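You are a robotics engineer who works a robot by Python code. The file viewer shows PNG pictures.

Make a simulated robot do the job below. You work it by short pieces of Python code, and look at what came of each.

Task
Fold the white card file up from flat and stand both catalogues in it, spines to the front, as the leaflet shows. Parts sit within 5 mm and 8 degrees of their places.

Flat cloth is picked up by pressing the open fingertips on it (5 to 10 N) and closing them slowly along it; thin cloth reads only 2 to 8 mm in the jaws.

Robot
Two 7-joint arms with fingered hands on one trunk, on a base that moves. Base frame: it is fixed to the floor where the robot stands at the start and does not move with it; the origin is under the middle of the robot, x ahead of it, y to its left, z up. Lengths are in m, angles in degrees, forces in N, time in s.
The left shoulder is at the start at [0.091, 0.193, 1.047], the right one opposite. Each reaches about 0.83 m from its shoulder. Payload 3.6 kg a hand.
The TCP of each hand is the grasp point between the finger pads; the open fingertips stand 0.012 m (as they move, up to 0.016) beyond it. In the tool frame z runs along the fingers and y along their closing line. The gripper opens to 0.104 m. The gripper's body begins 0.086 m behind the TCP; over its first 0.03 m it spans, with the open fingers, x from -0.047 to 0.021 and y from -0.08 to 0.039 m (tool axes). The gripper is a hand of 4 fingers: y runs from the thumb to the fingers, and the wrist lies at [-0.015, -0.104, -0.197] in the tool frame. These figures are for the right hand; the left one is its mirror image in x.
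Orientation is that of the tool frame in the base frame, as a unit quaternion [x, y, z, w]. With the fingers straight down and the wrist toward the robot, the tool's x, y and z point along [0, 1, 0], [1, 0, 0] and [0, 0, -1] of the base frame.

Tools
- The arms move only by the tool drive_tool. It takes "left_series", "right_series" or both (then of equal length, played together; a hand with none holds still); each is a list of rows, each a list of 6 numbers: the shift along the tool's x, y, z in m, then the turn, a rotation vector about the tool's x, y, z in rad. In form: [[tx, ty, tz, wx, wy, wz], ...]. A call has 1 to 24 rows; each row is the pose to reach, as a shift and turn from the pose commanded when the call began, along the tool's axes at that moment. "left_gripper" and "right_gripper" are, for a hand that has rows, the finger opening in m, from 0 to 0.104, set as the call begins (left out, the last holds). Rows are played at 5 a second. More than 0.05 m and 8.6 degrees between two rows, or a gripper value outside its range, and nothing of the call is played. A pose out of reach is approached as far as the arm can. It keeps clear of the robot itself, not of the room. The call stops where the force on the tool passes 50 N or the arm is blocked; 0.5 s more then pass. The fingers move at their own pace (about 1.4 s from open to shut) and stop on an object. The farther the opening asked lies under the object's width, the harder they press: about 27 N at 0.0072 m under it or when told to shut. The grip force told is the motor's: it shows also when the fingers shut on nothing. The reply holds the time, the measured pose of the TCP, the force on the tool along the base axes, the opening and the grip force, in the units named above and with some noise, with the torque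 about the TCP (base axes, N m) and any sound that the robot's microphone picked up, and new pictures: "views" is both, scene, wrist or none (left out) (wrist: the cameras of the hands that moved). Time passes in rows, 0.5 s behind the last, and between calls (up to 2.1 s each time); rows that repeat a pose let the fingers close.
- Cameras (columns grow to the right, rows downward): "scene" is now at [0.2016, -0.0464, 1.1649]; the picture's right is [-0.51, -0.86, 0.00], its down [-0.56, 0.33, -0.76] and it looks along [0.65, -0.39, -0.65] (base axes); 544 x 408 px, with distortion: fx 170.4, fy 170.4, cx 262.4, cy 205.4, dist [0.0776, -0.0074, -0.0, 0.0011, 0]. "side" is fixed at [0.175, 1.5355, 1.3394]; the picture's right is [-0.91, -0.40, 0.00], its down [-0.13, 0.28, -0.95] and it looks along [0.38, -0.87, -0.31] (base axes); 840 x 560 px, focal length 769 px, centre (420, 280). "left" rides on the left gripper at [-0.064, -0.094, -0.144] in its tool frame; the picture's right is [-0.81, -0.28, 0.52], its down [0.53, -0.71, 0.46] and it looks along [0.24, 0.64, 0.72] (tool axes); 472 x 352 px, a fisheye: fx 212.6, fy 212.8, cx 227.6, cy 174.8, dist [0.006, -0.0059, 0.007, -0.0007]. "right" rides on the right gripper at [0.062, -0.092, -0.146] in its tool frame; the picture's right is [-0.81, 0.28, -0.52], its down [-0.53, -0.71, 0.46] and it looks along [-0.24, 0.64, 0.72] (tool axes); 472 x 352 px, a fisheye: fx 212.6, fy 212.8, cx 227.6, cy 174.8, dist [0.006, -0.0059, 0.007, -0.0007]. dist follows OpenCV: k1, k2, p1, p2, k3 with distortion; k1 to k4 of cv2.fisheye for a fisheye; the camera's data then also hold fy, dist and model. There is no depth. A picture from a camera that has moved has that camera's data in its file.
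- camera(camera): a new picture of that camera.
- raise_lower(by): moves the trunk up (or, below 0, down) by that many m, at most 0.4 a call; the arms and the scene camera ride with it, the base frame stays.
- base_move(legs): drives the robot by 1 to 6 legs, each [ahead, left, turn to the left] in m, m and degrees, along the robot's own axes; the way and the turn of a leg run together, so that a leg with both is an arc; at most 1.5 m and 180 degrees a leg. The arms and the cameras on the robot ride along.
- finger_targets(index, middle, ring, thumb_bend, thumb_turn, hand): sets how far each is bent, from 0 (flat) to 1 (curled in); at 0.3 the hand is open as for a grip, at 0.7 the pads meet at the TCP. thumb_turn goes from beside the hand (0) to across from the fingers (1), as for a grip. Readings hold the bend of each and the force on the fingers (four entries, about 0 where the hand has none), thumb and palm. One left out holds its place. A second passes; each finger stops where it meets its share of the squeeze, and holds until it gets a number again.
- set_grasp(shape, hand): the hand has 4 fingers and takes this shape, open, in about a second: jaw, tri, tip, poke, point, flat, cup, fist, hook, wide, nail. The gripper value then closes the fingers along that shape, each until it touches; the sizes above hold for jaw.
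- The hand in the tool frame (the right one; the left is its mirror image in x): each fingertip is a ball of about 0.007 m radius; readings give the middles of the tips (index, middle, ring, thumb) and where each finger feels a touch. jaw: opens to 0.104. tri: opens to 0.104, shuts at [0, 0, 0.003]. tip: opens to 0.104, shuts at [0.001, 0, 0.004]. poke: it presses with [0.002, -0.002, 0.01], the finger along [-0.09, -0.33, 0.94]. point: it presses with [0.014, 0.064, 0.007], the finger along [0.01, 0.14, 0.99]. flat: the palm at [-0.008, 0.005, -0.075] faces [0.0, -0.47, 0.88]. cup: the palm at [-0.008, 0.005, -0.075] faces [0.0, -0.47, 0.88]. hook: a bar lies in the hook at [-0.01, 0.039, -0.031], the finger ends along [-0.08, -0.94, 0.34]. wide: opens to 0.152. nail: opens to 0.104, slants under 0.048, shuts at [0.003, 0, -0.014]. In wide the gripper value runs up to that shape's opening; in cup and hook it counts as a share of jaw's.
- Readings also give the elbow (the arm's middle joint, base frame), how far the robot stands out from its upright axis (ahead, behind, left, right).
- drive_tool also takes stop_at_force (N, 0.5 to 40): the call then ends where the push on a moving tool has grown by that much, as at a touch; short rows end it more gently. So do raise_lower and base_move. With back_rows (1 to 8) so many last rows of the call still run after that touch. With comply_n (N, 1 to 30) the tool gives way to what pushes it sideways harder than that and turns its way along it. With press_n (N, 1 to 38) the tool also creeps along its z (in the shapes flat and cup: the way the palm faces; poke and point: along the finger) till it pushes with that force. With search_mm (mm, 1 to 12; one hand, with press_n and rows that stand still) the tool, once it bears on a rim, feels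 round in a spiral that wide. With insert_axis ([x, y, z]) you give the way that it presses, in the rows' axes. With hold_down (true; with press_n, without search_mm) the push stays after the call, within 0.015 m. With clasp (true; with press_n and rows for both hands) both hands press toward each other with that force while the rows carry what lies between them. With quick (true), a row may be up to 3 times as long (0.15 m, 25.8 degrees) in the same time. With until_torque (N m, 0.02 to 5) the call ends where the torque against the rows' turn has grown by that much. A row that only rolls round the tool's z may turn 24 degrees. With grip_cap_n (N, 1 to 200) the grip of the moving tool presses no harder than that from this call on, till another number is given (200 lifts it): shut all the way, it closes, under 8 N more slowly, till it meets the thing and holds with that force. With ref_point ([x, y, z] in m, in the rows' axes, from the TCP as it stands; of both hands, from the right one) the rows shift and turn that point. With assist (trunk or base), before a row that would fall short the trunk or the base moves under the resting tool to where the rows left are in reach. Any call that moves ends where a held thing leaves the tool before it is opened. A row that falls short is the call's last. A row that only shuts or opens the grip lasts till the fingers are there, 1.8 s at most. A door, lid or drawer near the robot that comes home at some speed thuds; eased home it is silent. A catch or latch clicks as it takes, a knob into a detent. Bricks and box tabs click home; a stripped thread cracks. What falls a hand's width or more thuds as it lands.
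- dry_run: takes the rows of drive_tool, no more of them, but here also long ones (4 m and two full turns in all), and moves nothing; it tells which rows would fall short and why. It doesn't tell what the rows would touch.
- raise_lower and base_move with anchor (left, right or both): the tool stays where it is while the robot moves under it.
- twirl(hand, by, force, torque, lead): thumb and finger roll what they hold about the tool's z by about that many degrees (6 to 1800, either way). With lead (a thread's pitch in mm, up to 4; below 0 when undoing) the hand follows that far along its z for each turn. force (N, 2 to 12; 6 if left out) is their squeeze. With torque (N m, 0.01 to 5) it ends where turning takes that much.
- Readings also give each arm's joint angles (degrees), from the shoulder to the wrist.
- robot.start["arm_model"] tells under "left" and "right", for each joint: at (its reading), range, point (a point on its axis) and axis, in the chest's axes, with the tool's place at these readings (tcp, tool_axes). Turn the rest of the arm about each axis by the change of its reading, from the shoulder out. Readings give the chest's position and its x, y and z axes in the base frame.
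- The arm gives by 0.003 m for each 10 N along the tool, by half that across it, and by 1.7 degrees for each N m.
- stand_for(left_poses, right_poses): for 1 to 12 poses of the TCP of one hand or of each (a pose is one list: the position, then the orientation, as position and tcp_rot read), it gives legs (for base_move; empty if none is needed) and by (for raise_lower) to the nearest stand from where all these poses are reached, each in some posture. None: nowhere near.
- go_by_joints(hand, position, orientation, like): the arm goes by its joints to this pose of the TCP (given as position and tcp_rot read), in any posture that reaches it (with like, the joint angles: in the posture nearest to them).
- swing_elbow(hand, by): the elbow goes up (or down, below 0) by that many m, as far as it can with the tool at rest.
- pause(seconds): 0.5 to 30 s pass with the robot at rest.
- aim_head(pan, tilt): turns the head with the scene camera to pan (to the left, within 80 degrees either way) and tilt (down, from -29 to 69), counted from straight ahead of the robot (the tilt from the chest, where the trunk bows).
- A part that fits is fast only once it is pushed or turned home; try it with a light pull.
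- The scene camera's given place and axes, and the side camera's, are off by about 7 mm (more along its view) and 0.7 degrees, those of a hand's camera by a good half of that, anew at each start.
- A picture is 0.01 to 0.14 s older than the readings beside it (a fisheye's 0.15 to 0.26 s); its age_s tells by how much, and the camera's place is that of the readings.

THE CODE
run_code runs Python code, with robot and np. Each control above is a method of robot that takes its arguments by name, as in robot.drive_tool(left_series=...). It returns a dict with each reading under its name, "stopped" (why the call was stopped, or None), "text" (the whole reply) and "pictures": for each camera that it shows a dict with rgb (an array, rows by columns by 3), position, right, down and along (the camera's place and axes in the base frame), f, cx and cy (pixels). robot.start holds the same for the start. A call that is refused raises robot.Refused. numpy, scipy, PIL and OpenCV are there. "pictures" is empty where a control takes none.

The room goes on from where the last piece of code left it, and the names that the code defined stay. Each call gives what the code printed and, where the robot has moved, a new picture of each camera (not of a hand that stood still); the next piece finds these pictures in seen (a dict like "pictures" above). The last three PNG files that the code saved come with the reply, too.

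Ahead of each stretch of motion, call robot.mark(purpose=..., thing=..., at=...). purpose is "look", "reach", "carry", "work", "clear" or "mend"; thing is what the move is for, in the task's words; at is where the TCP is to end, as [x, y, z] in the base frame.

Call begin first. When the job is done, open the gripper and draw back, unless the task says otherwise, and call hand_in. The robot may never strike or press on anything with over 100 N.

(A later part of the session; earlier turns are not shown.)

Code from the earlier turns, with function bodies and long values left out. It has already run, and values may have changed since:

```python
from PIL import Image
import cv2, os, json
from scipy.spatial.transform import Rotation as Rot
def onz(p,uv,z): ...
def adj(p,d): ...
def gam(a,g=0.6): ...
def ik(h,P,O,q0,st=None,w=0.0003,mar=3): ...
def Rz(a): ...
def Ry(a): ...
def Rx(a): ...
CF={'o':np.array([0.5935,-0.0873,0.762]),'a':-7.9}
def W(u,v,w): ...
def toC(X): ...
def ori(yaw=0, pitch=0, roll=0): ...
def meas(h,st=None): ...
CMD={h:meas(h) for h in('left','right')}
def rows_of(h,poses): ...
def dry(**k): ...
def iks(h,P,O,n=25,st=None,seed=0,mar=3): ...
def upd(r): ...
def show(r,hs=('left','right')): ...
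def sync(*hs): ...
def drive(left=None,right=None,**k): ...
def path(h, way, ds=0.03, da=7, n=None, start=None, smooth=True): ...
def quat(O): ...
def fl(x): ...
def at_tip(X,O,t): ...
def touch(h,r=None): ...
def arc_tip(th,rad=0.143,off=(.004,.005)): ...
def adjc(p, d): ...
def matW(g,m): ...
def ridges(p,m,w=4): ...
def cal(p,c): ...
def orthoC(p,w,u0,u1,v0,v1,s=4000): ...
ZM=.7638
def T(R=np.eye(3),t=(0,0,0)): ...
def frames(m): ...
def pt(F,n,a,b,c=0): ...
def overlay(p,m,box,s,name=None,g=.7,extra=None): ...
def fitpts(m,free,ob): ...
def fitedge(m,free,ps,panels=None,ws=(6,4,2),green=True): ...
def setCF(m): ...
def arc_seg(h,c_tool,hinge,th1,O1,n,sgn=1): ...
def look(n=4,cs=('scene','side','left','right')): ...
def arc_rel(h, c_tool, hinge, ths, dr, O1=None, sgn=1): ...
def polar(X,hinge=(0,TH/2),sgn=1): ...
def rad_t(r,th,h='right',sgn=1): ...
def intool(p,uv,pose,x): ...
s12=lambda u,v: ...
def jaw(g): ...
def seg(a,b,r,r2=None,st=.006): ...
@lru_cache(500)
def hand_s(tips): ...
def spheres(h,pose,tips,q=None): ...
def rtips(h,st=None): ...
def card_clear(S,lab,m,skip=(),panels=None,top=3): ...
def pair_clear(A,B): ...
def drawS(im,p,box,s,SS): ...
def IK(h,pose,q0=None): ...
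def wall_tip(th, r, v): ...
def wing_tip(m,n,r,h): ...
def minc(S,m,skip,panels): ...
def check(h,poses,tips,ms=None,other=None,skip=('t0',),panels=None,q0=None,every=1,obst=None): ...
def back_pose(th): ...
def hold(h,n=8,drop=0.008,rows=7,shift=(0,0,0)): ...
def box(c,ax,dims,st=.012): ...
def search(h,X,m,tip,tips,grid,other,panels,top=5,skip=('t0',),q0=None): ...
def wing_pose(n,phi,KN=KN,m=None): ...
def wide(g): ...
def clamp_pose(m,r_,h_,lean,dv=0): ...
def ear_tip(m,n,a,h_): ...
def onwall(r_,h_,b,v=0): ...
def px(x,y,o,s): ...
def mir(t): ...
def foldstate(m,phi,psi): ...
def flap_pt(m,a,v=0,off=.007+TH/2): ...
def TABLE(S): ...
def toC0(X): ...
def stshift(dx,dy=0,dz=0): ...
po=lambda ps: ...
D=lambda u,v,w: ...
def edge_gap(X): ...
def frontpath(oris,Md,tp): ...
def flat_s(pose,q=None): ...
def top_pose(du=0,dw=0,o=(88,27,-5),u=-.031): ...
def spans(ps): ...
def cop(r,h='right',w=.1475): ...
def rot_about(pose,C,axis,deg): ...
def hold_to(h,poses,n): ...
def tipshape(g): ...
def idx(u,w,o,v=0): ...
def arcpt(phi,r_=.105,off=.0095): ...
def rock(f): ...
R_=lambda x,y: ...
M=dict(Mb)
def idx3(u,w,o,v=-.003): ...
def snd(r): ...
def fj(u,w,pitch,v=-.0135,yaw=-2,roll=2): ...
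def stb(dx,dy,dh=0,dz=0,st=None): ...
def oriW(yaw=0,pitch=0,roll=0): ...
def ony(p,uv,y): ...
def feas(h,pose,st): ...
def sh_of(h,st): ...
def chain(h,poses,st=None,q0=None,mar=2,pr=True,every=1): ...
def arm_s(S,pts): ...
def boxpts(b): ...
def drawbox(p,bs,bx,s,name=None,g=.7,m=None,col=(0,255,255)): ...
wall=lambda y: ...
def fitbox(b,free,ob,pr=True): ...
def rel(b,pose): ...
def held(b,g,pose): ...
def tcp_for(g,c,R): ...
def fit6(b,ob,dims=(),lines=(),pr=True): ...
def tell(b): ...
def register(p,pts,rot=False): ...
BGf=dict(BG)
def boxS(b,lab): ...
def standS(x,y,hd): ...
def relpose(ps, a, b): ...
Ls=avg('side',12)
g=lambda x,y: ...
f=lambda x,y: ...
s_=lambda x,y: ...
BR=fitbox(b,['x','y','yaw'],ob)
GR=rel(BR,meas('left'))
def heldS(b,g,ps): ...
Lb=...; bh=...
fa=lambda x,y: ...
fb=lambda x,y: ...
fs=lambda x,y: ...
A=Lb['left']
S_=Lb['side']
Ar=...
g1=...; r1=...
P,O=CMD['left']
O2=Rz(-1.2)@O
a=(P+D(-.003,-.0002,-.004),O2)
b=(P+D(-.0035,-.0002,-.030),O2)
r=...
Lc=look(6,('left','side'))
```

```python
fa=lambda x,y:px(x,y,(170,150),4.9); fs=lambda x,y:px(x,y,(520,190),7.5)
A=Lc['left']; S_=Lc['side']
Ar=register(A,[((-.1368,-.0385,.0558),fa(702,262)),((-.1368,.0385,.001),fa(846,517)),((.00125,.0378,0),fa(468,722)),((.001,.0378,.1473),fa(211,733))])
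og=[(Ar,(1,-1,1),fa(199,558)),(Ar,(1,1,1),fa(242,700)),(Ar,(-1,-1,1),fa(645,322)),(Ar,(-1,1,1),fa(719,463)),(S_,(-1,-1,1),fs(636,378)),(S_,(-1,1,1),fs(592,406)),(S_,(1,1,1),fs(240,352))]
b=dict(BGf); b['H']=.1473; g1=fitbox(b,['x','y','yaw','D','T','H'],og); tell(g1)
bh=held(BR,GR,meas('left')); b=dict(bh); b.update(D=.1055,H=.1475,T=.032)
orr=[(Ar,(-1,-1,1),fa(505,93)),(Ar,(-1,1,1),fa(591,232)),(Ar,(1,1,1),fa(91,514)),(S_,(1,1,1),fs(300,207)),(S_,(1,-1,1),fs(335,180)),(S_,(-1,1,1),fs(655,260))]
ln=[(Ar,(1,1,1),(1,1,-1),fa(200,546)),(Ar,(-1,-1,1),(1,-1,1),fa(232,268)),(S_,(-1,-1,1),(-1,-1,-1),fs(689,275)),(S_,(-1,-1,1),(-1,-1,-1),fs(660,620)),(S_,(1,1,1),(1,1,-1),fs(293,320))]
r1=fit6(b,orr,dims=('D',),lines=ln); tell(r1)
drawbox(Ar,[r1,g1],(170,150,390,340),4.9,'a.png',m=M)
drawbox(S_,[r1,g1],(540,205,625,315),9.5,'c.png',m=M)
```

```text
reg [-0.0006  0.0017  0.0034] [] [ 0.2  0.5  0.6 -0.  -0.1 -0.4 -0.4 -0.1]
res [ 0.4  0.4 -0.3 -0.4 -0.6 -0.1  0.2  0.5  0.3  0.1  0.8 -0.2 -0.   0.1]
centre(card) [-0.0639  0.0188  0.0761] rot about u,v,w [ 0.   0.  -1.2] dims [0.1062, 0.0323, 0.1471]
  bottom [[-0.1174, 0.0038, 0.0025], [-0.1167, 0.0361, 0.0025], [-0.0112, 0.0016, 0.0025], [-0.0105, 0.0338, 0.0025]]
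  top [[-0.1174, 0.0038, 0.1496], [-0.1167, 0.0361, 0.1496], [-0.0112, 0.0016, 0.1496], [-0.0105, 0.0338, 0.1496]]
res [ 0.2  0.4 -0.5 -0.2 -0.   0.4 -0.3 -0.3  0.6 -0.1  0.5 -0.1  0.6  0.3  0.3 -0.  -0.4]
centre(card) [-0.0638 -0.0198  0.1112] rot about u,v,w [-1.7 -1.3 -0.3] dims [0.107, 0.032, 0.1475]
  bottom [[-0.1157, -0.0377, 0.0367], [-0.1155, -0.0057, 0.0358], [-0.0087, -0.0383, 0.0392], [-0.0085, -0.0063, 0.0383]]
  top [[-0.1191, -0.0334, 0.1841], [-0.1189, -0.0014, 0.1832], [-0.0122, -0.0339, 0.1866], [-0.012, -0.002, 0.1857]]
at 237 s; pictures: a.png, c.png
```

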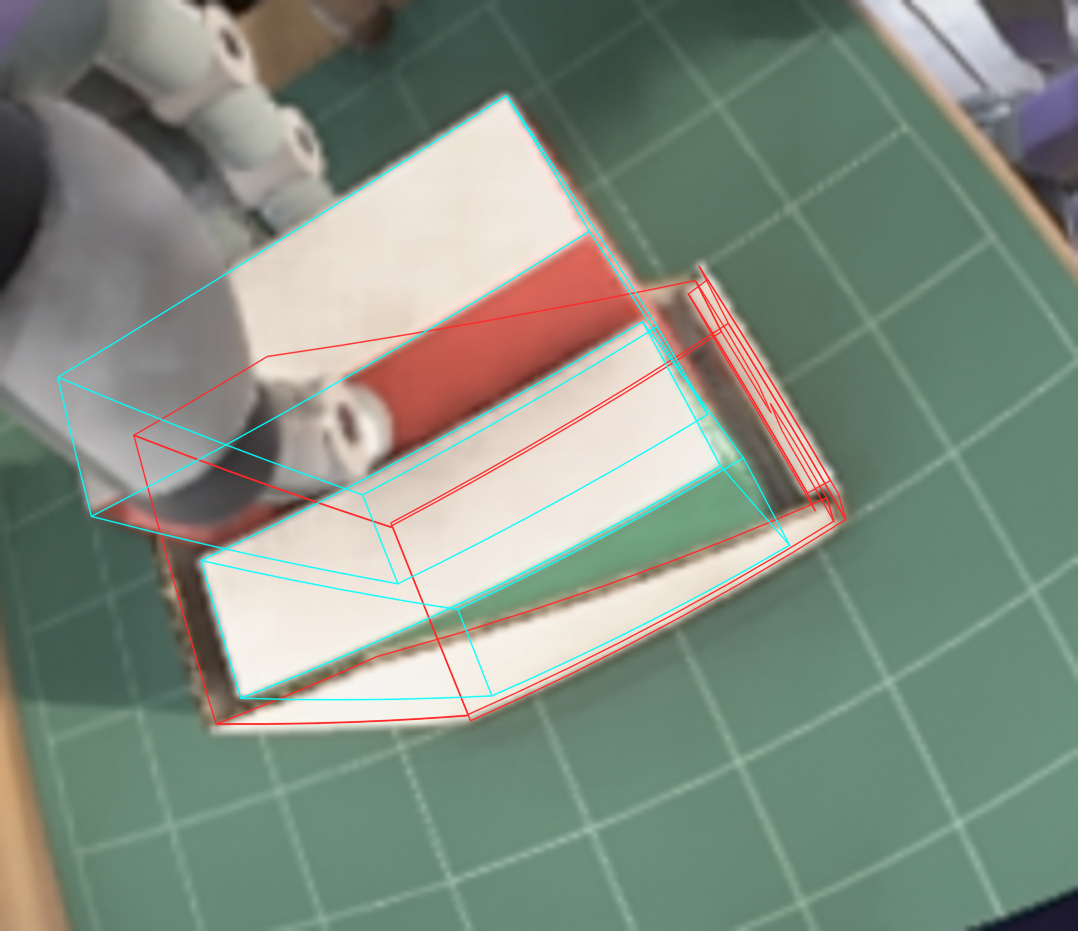

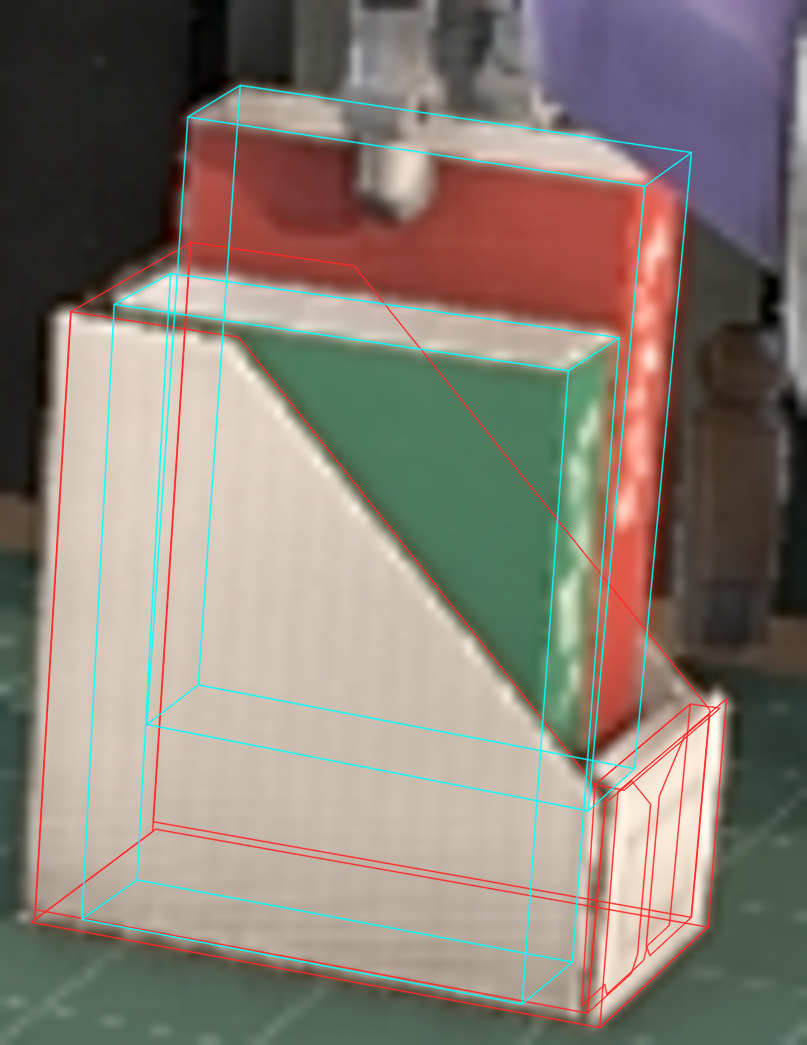

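```python
P,O=CMD['left']
tg=rot_about((P+D(0,.0003,-.0215),O),W(-.0638,-.018,.090),D(0,1,0),1.1)
print(toC(tg[0]),Rot.from_matrix(Rz(CF['a']).T@tg[1]@O.T@Rz(CF['a'])).as_rotvec()*57.3)
rows=path('left',[tg],n=5); rows=rows[:-1]+path('left',[tg],n=2,start=rows[-2])
robot.mark(purpose='carry',thing='red catalogue',at=fl(tg[0]))
r=drive(left=rows,stop_at_force=2.5,views='none'); show(r,('left',)); print(r['left_touch'],r['left_elbow'])
Ld=look(6,('left','side'))
drawbox(Ld['left'],[],(170,150,390,340),4.9,'a.png',g=.7)
drawbox(Ld['side'],[],(520,190,650,320),7.5,'c.png',g=.65)
```

```text
[-0.0659 -0.0182  0.1596] [-0.      1.1001 -0.    ]
t 239.1 stopped: stopped in row 6 (left hand): the force on the tool changed by as much as was asked; the commanded pose now lies on the row's line, as far along as the tool got {}
left tcp(card) [-0.0653 -0.0179  0.1628] cmd-meas [0. 0. 0.] ang 0.0 F(card) [ 0.6 -0.3 -2.2] gap 0.0224 grip 26.9 ff [12.9, 11.4, 0.0, 0.0, 25.7, 0.1]
   tips(card) [[-0.0748, -0.0361, 0.159], [-0.0576, -0.0373, 0.1576], [-0.0394, -0.0146, 0.2288], [-0.0656, 0.0046, 0.1601]] q [-17.1, 39.7, 61.7, 133.0, 96.2, -91.8, -46.2]
[[-0.0089, 0.0147, 0.004], [0.0079, 0.0138, 0.0038], None, [-0.001, -0.0175, 0.0031]] [0.3277, 0.1907, 1.0147]
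at 239 s; pictures: scene, left, side, a.png, c.png
```

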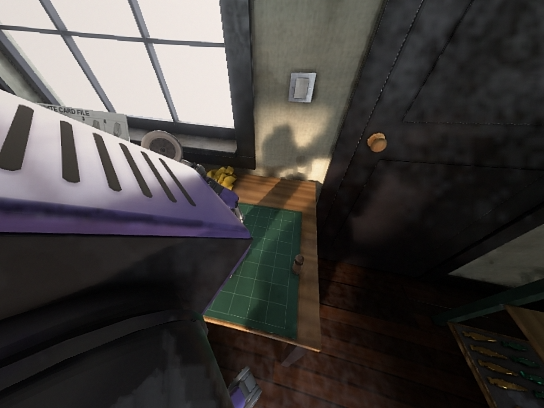

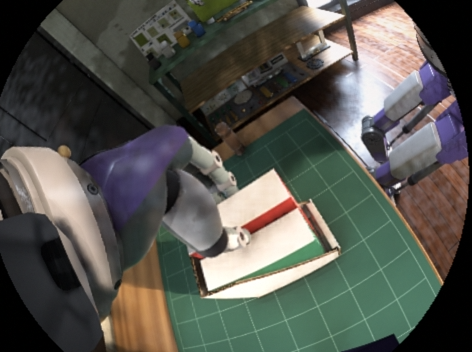

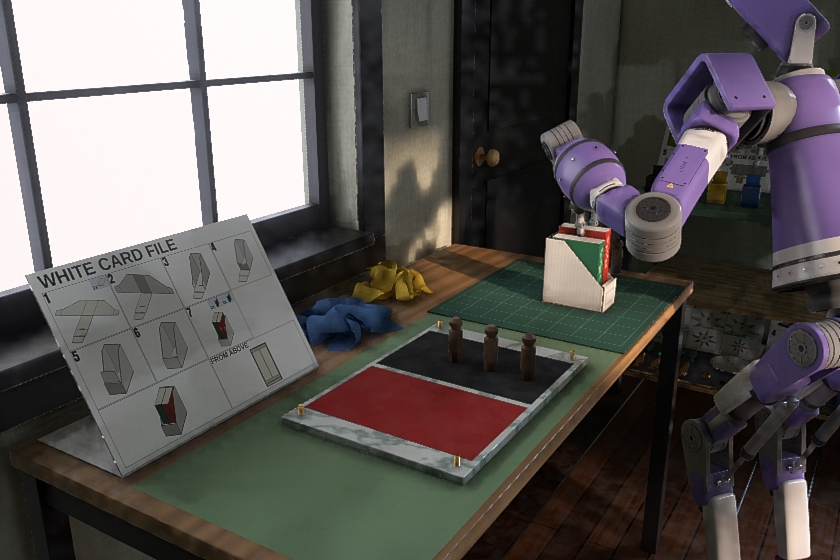

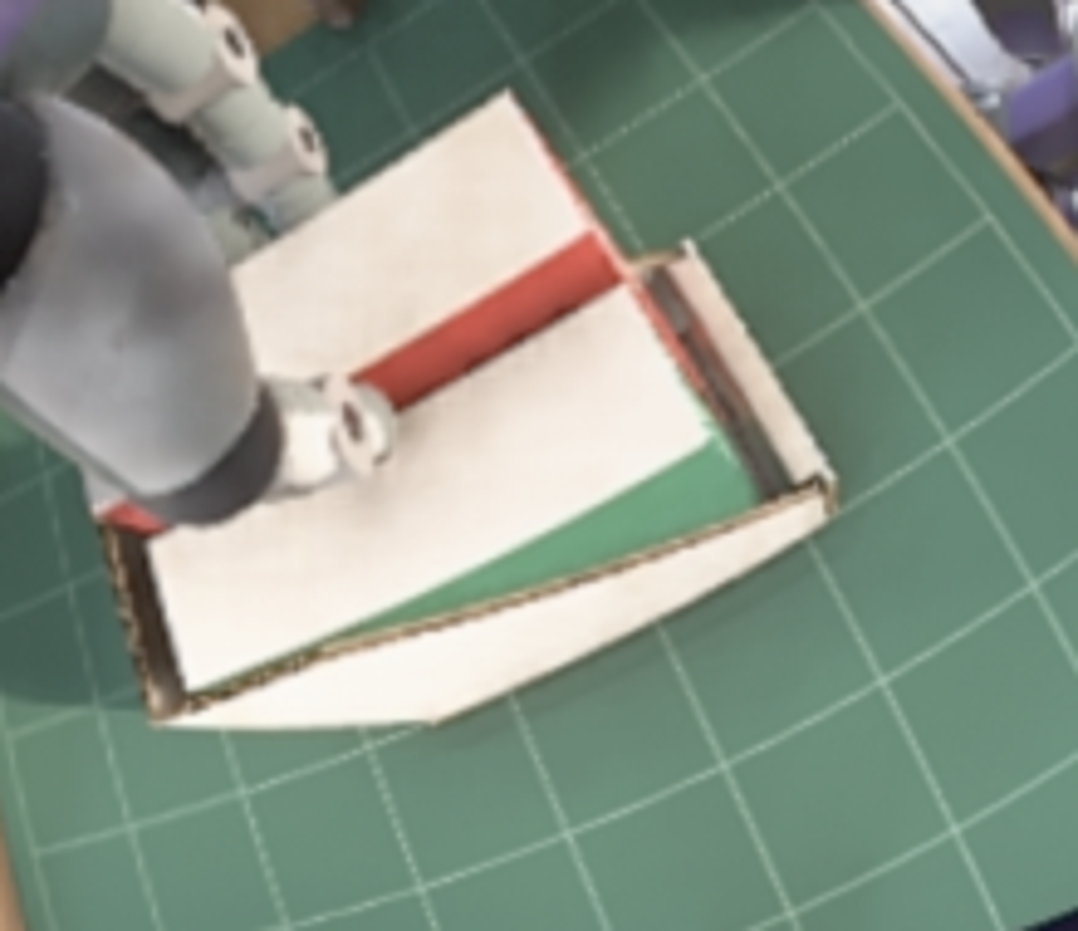

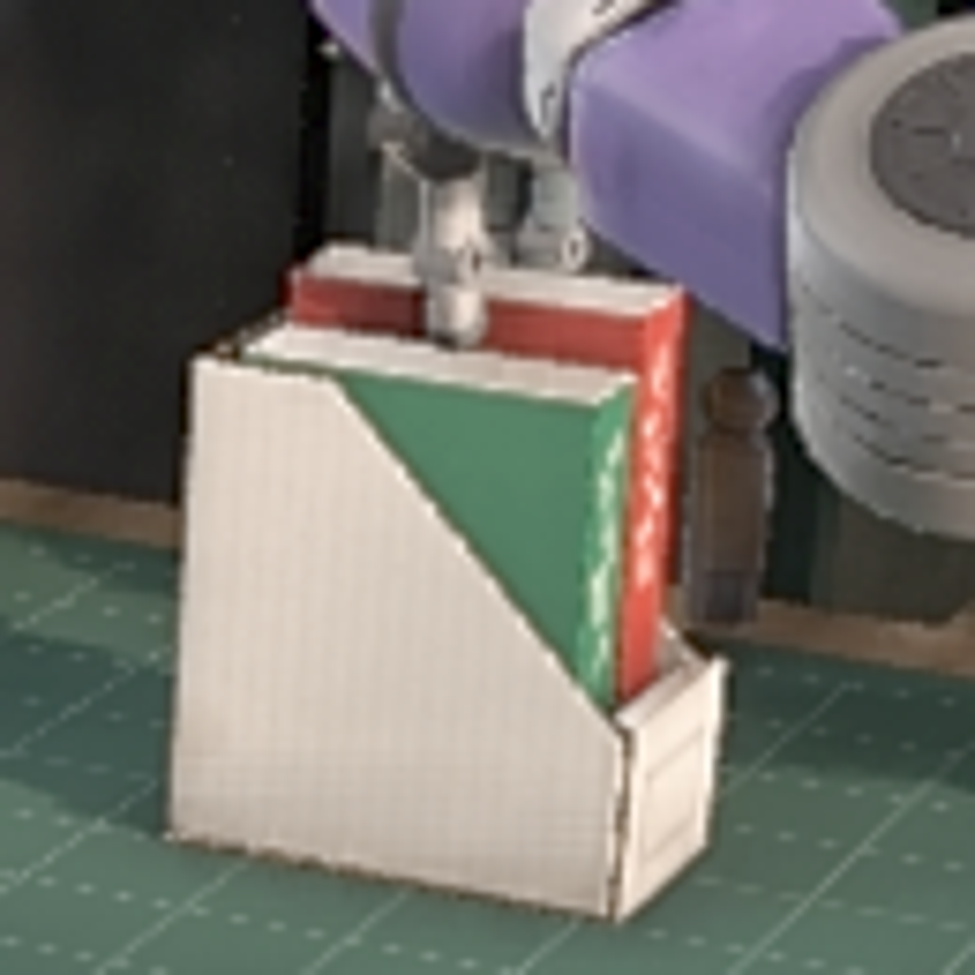

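```python
robot.mark(purpose='carry',thing='red catalogue',at=fl(CMD['left'][0]))
r=drive(left=[CMD['left']]*3,left_gripper=0.029,grip_cap_n=2,views='none'); show(r,('left',)); print(r['left_touch'],snd(r),r.get('left_mean force'))
Le=look(6,('left','side'))
drawbox(Le['left'],[],(170,150,390,340),4.9,'a.png',g=.7)
drawbox(Le['side'],[],(520,190,650,320),7.5,'c.png',g=.65)
```

```text
t 240.3 stopped: None {}
left tcp(card) [-0.0651 -0.0172  0.1635] cmd-meas [-0.0002 -0.0007 -0.0007] ang 0.1 F(card) [-0.5 -0.2  1.9] gap 0.0318 grip 0.0 ff [0.1, 0.1, 0.0, 0.0, 0.7, 0.0]
   tips(card) [[-0.0745, -0.0389, 0.1595], [-0.0575, -0.0377, 0.1596], [-0.0392, -0.0121, 0.2246], [-0.0655, 0.0074, 0.1611]] q [-17.2, 39.5, 61.8, 132.9, 96.4, -91.9, -46.4]
[None, None, None, [-0.0052, -0.0268, 0.0119]] [] [-0.08, -0.41, 0.13]
at 240 s; pictures: scene, left, side, a.png, c.png
```

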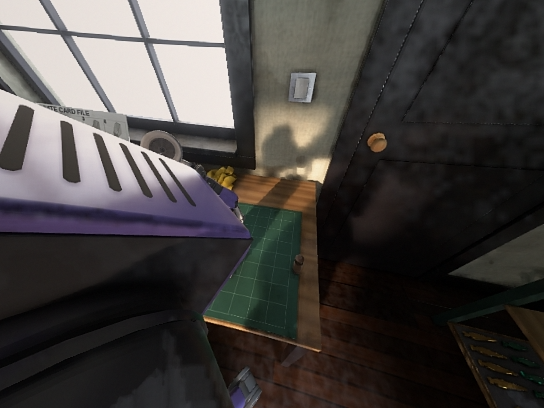

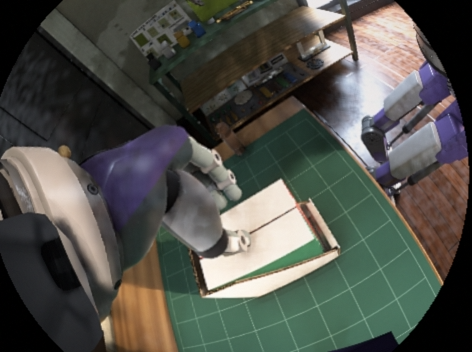

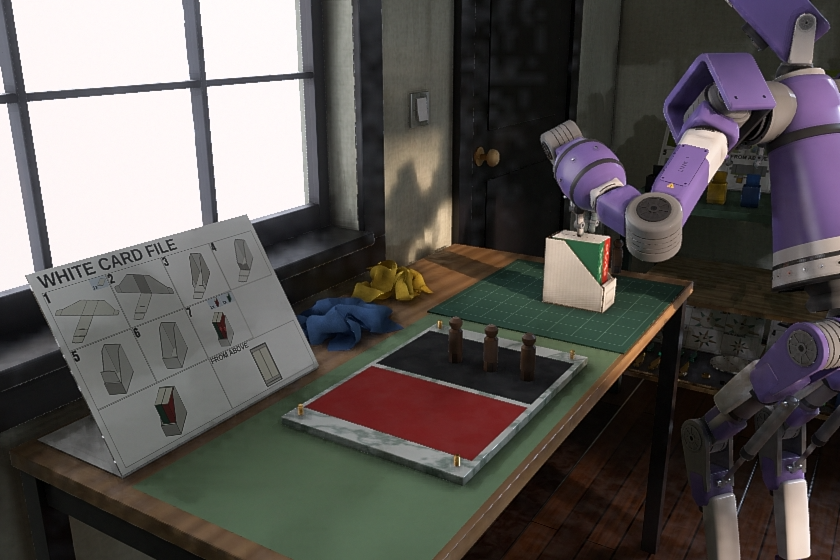

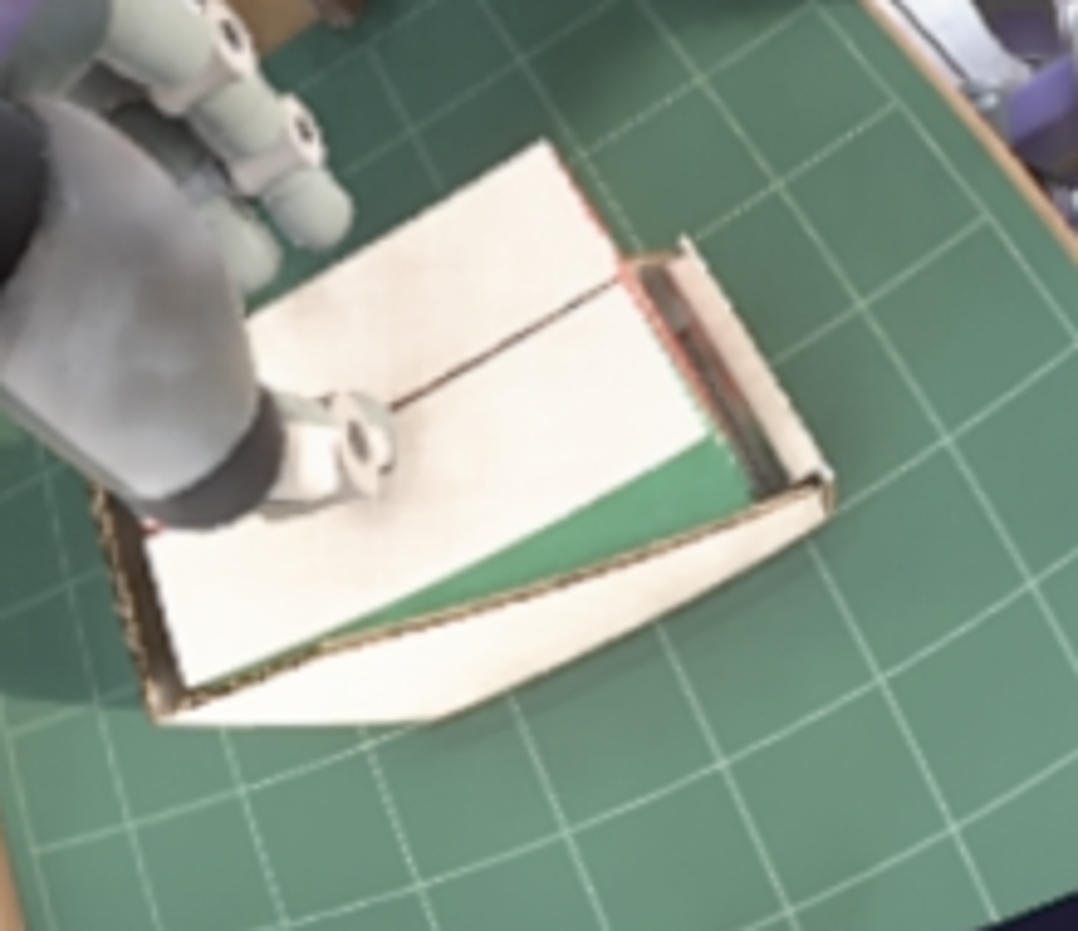

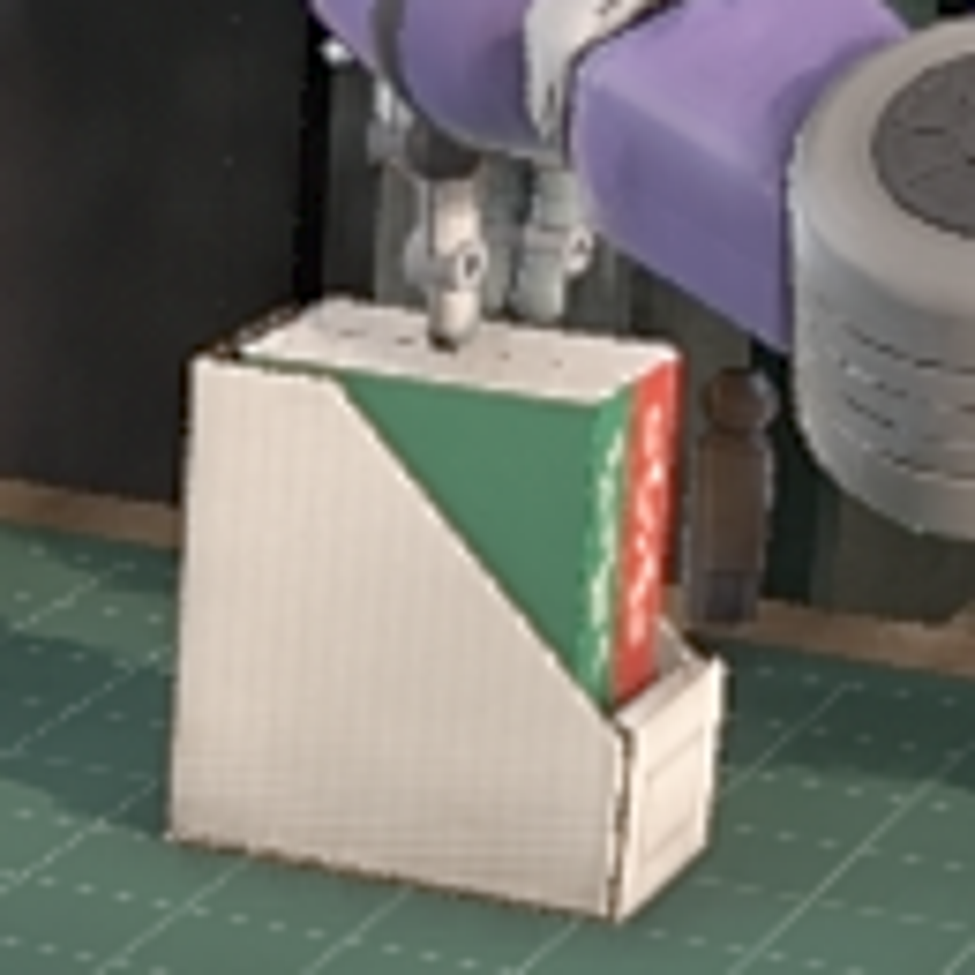

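```python
P,O=CMD['left']
a=(P+[0,0,.03],O); b=(P+D(.005,-.045,.135),Rz(10)@O)
rows=path('left',[a],n=2)+path('left',[b],n=4,start=a); rows=rows[:-1]+path('left',[b],n=2,start=rows[-2])
robot.mark(purpose='clear',thing='card file with both catalogues',at=fl(b[0]))
r=drive(left=rows,left_gripper=0.104,grip_cap_n=200,views='none'); show(r); print(snd(r),r['left_elbow'])
Lf=look(8)
drawbox(Lf['left'],[],(220,200,370,330),7,'a.png',g=.8)
drawbox(Lf['side'],[],(530,215,630,320),9.5,'c.png',g=.7)
```

```text
t 242.1 stopped: None {}
left tcp(card) [-0.0599 -0.0622  0.298 ] cmd-meas [-0.0004 -0.0007 -0.0002] ang 0.2 F(card) [-0.2 -0.2 -1. ] gap 0.0979 grip 0.0 ff [0.0, 0.1, 0.1, 0.0, 0.1, 0.0]
   tips(card) [[-0.0594, -0.1212, 0.2944], [-0.0418, -0.1191, 0.2933], [-0.0353, -0.0513, 0.3533], [-0.0698, -0.0034, 0.2961]] q [-11.2, 59.4, 76.6, 137.8, 108.9, -94.2, -12.2]
right tcp(card) [-0.2729 -0.6475  0.2348] cmd-meas [ 0.0015 -0.0002  0.0008] ang 0.0 F(card) [0.4 0.2 0. ] gap 0.0514 grip 0.2 ff [0.0, 0.1, 0.1, 0.1, 0.1, 0.1]
   tips(card) [[-0.2394, -0.6417, 0.2308], [-0.2415, -0.6607, 0.2305], [-0.2837, -0.6719, 0.2905], [-0.3069, -0.6438, 0.231]] q [70.7, 61.8, -28.7, 114.3, 75.9, -77.3, 3.7]
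[] [0.4204, 0.1785, 1.0716]
at 244 s; pictures: scene, left, side, a.png, c.png
```

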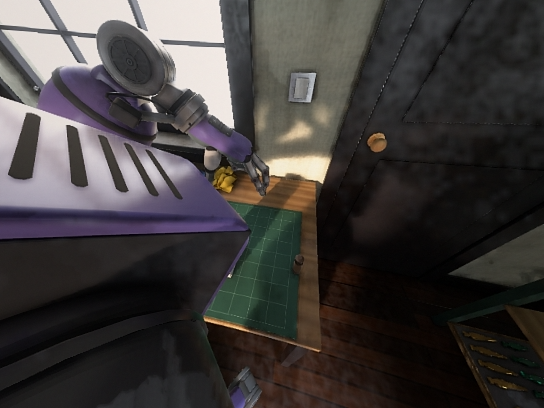

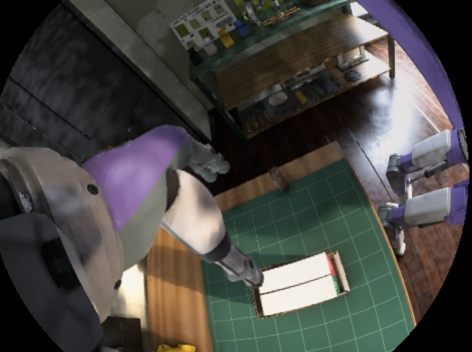

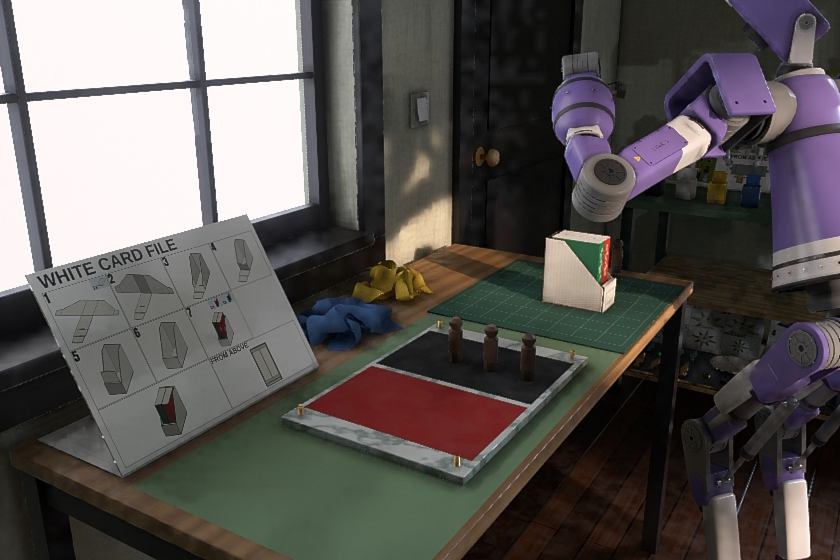

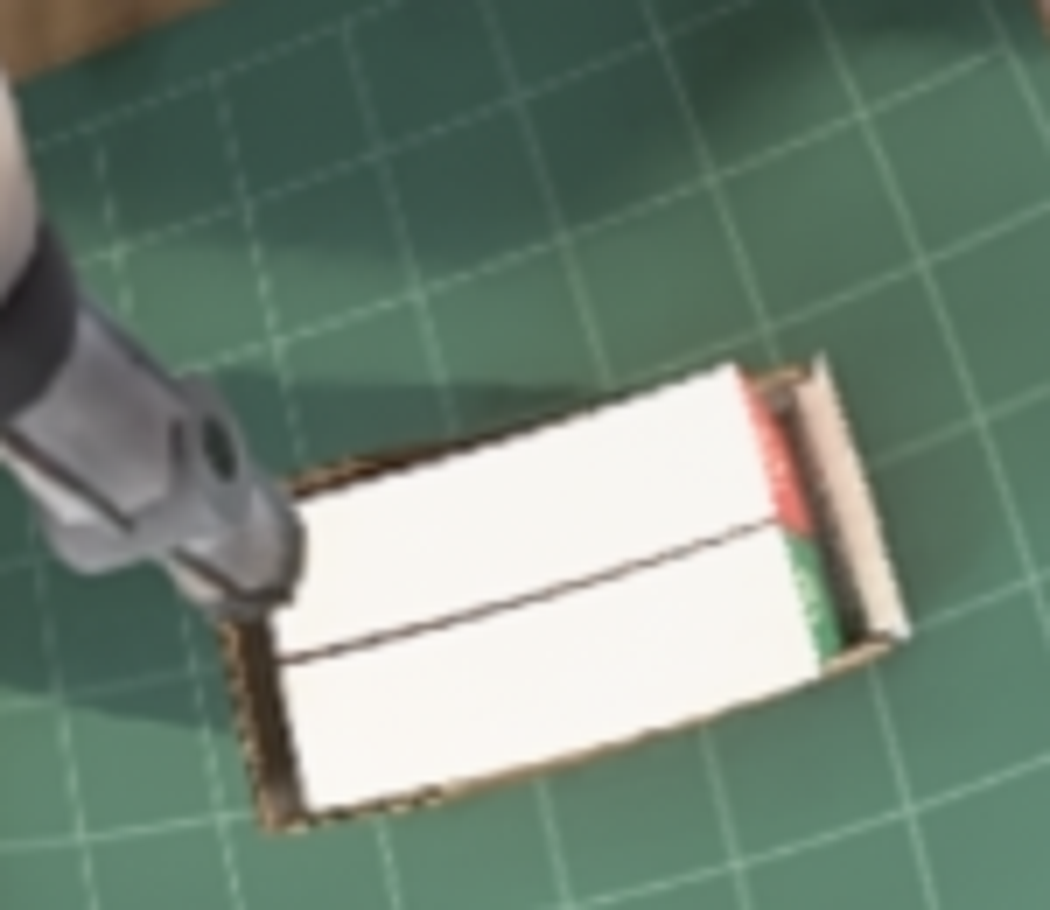

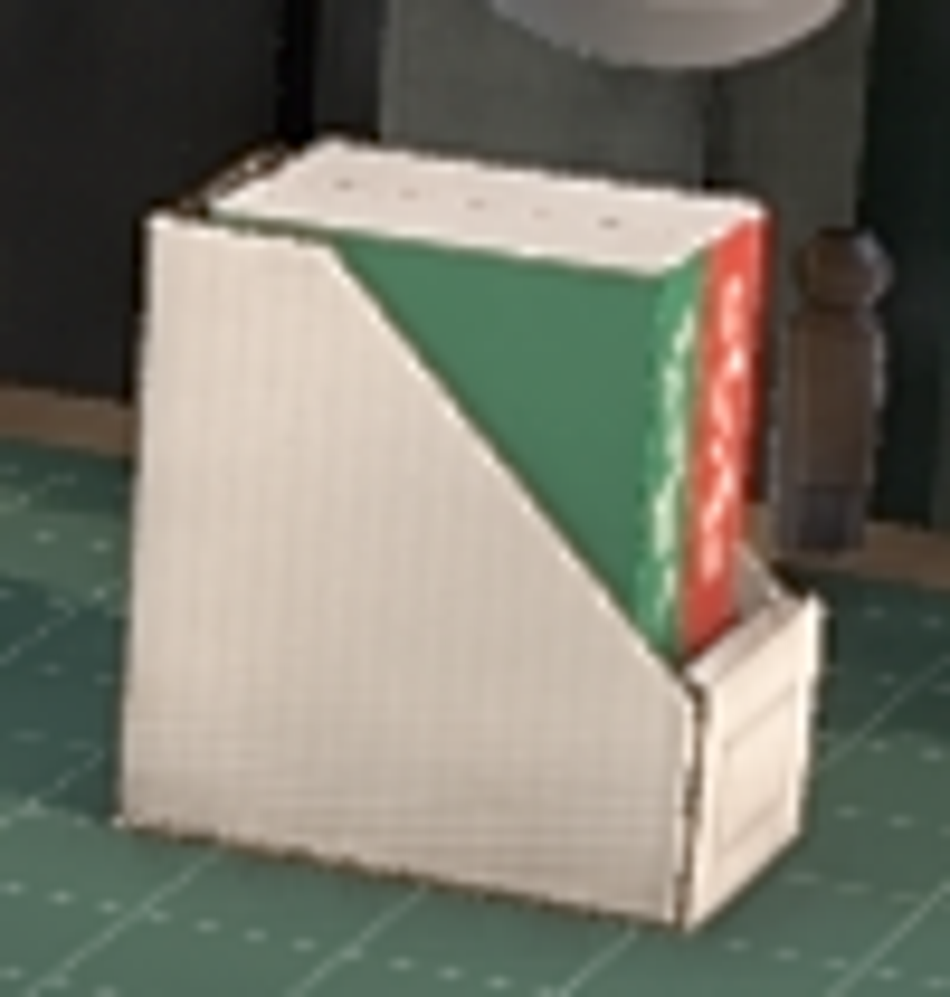

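```python
fa=lambda x,y:px(x,y,(220,200),7); fs=lambda x,y:px(x,y,(530,215),9.5)
Lf2=look(8,('left','side')); A=Lf2['left']; S_=Lf2['side']
print('drift px',np.abs(A['rgb'].astype(int)-Lf['left']['rgb']).mean())
A=Lf['left']
Ar=register(A,[((-.1368,-.0385,.0558),fa(822,353)),((-.1368,.0385,.0558),fa(910,636)),((.002,.0378,.1473),fa(268,834))])
for nm,uv in dict(redSpR=(734,362),redSpL=(777,515),redForeL=(279,655),grSpR=(779,523),grSpL=(818,677),grForeL=(308,814),grForeR=(281,666)).items(): print(nm,toC(onz(Ar,fa(*uv)[None],ZM+.1497)[0]).round(4))
print('file moved',np.hypot(CF['x']-.5966,CF['y']+.0864) if 'x' in CF else CF)
# leaflet top view, rectified on its own outline
q=np.float32([px(x,y,(135,285),1072/165) for x,y in((748,422),(848,373),(959,607),(862,662))])
Hm=cv2.getPerspectiveTransform(q,np.float32([[100,60],[100+77*6,60],[100+77*6,60+138*6],[100,60+138*6]]))
im=cv2.warpPerspective(gam(Ls['rgb'],.7),Hm,(660,950),flags=cv2.INTER_CUBIC); Image.fromarray(im).save('a.png')
prof=im[:,160:500].astype(float).mean((1,2)); from scipy.signal import find_peaks
print('dark lines at u',[round(1.25-(i-60)/6,1) for i in find_peaks(-prof,prominence=2)[0]])
prof=im[220:720].astype(float).mean((0,2)); print('dark lines at v',[round(38.5-(i-100)/6,1) for i in find_peaks(-prof,prominence=2)[0]])
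S0=robot.start['pictures'].get('side')
if S0 is not None:
    Image.fromarray(((S0['rgb'].astype(int)+S_['rgb'])//2).astype(np.uint8)).crop((0,180,720,500)).resize((1080,480),Image.BICUBIC).save('b.png')
```

```text
drift px 0.5071945621468926
reg [0.0021 0.0011 0.0039] [] [ 0.   0.4  0.5 -0.3 -0.6 -0. ]
redSpR [-0.1184 -0.0297  0.1497]
redSpL [-0.1171  0.0028  0.1497]
redForeL [-0.0105 -0.0004  0.1497]
grSpR [-0.117   0.0045  0.1497]
grSpL [-0.1157  0.0364  0.1497]
grForeL [-0.0095  0.0353  0.1497]
grForeR [-0.0104  0.0021  0.1497]
file moved {'o': array([ 0.5686, -0.0697,  0.7638]), 'a': -7.367105637020174}
dark lines at u [np.float64(0.6), np.float64(-9.6), np.float64(-100.1), np.float64(-118.1), np.float64(-127.4), np.float64(-136.1), np.float64(-144.9)]
dark lines at v [np.float64(38.3), np.float64(24.2), np.float64(1.2), np.float64(-14.2), np.float64(-35.2)]
at 246 s; pictures: a.png, b.png
```

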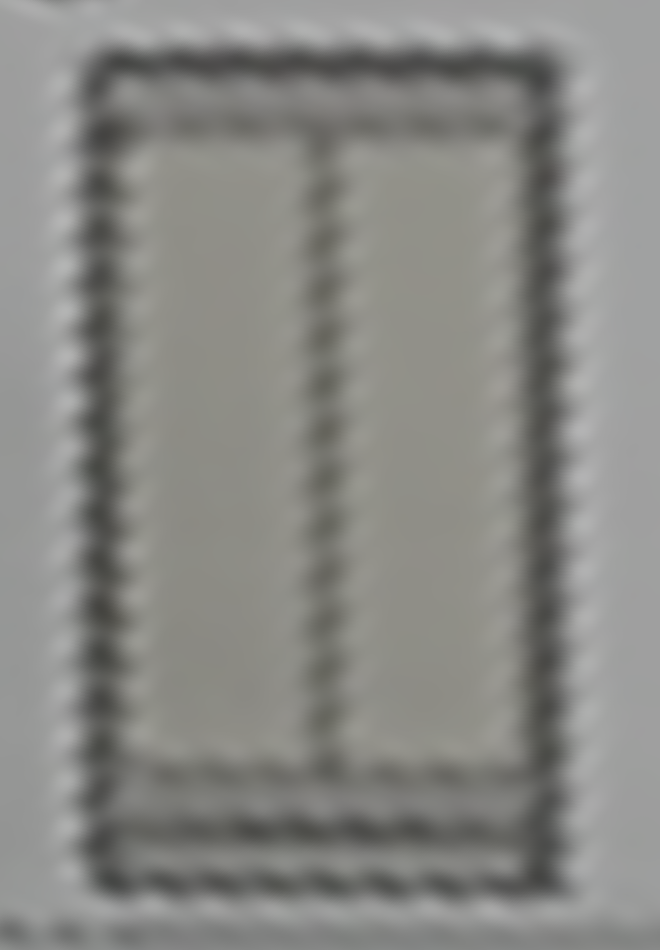

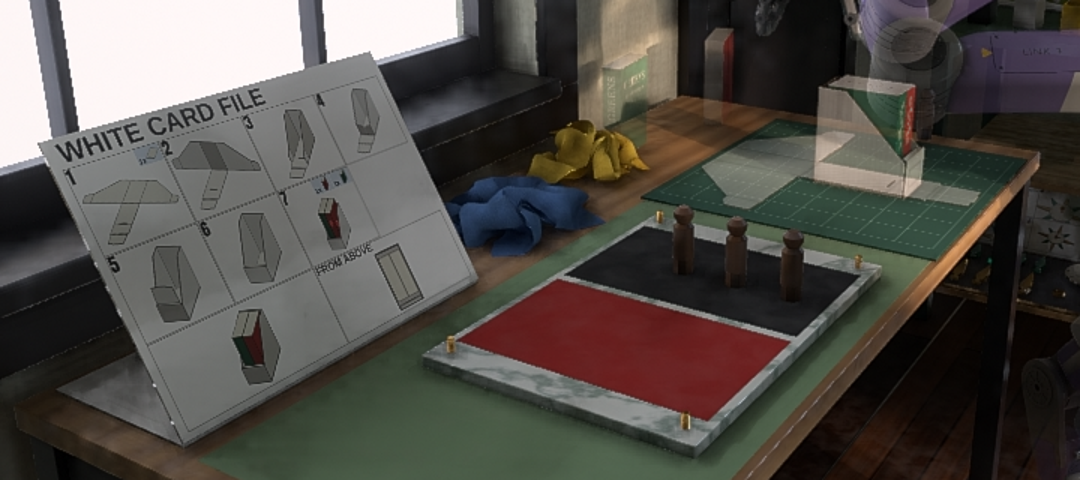

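Request:
hand_in()

```text
Handed in.
```

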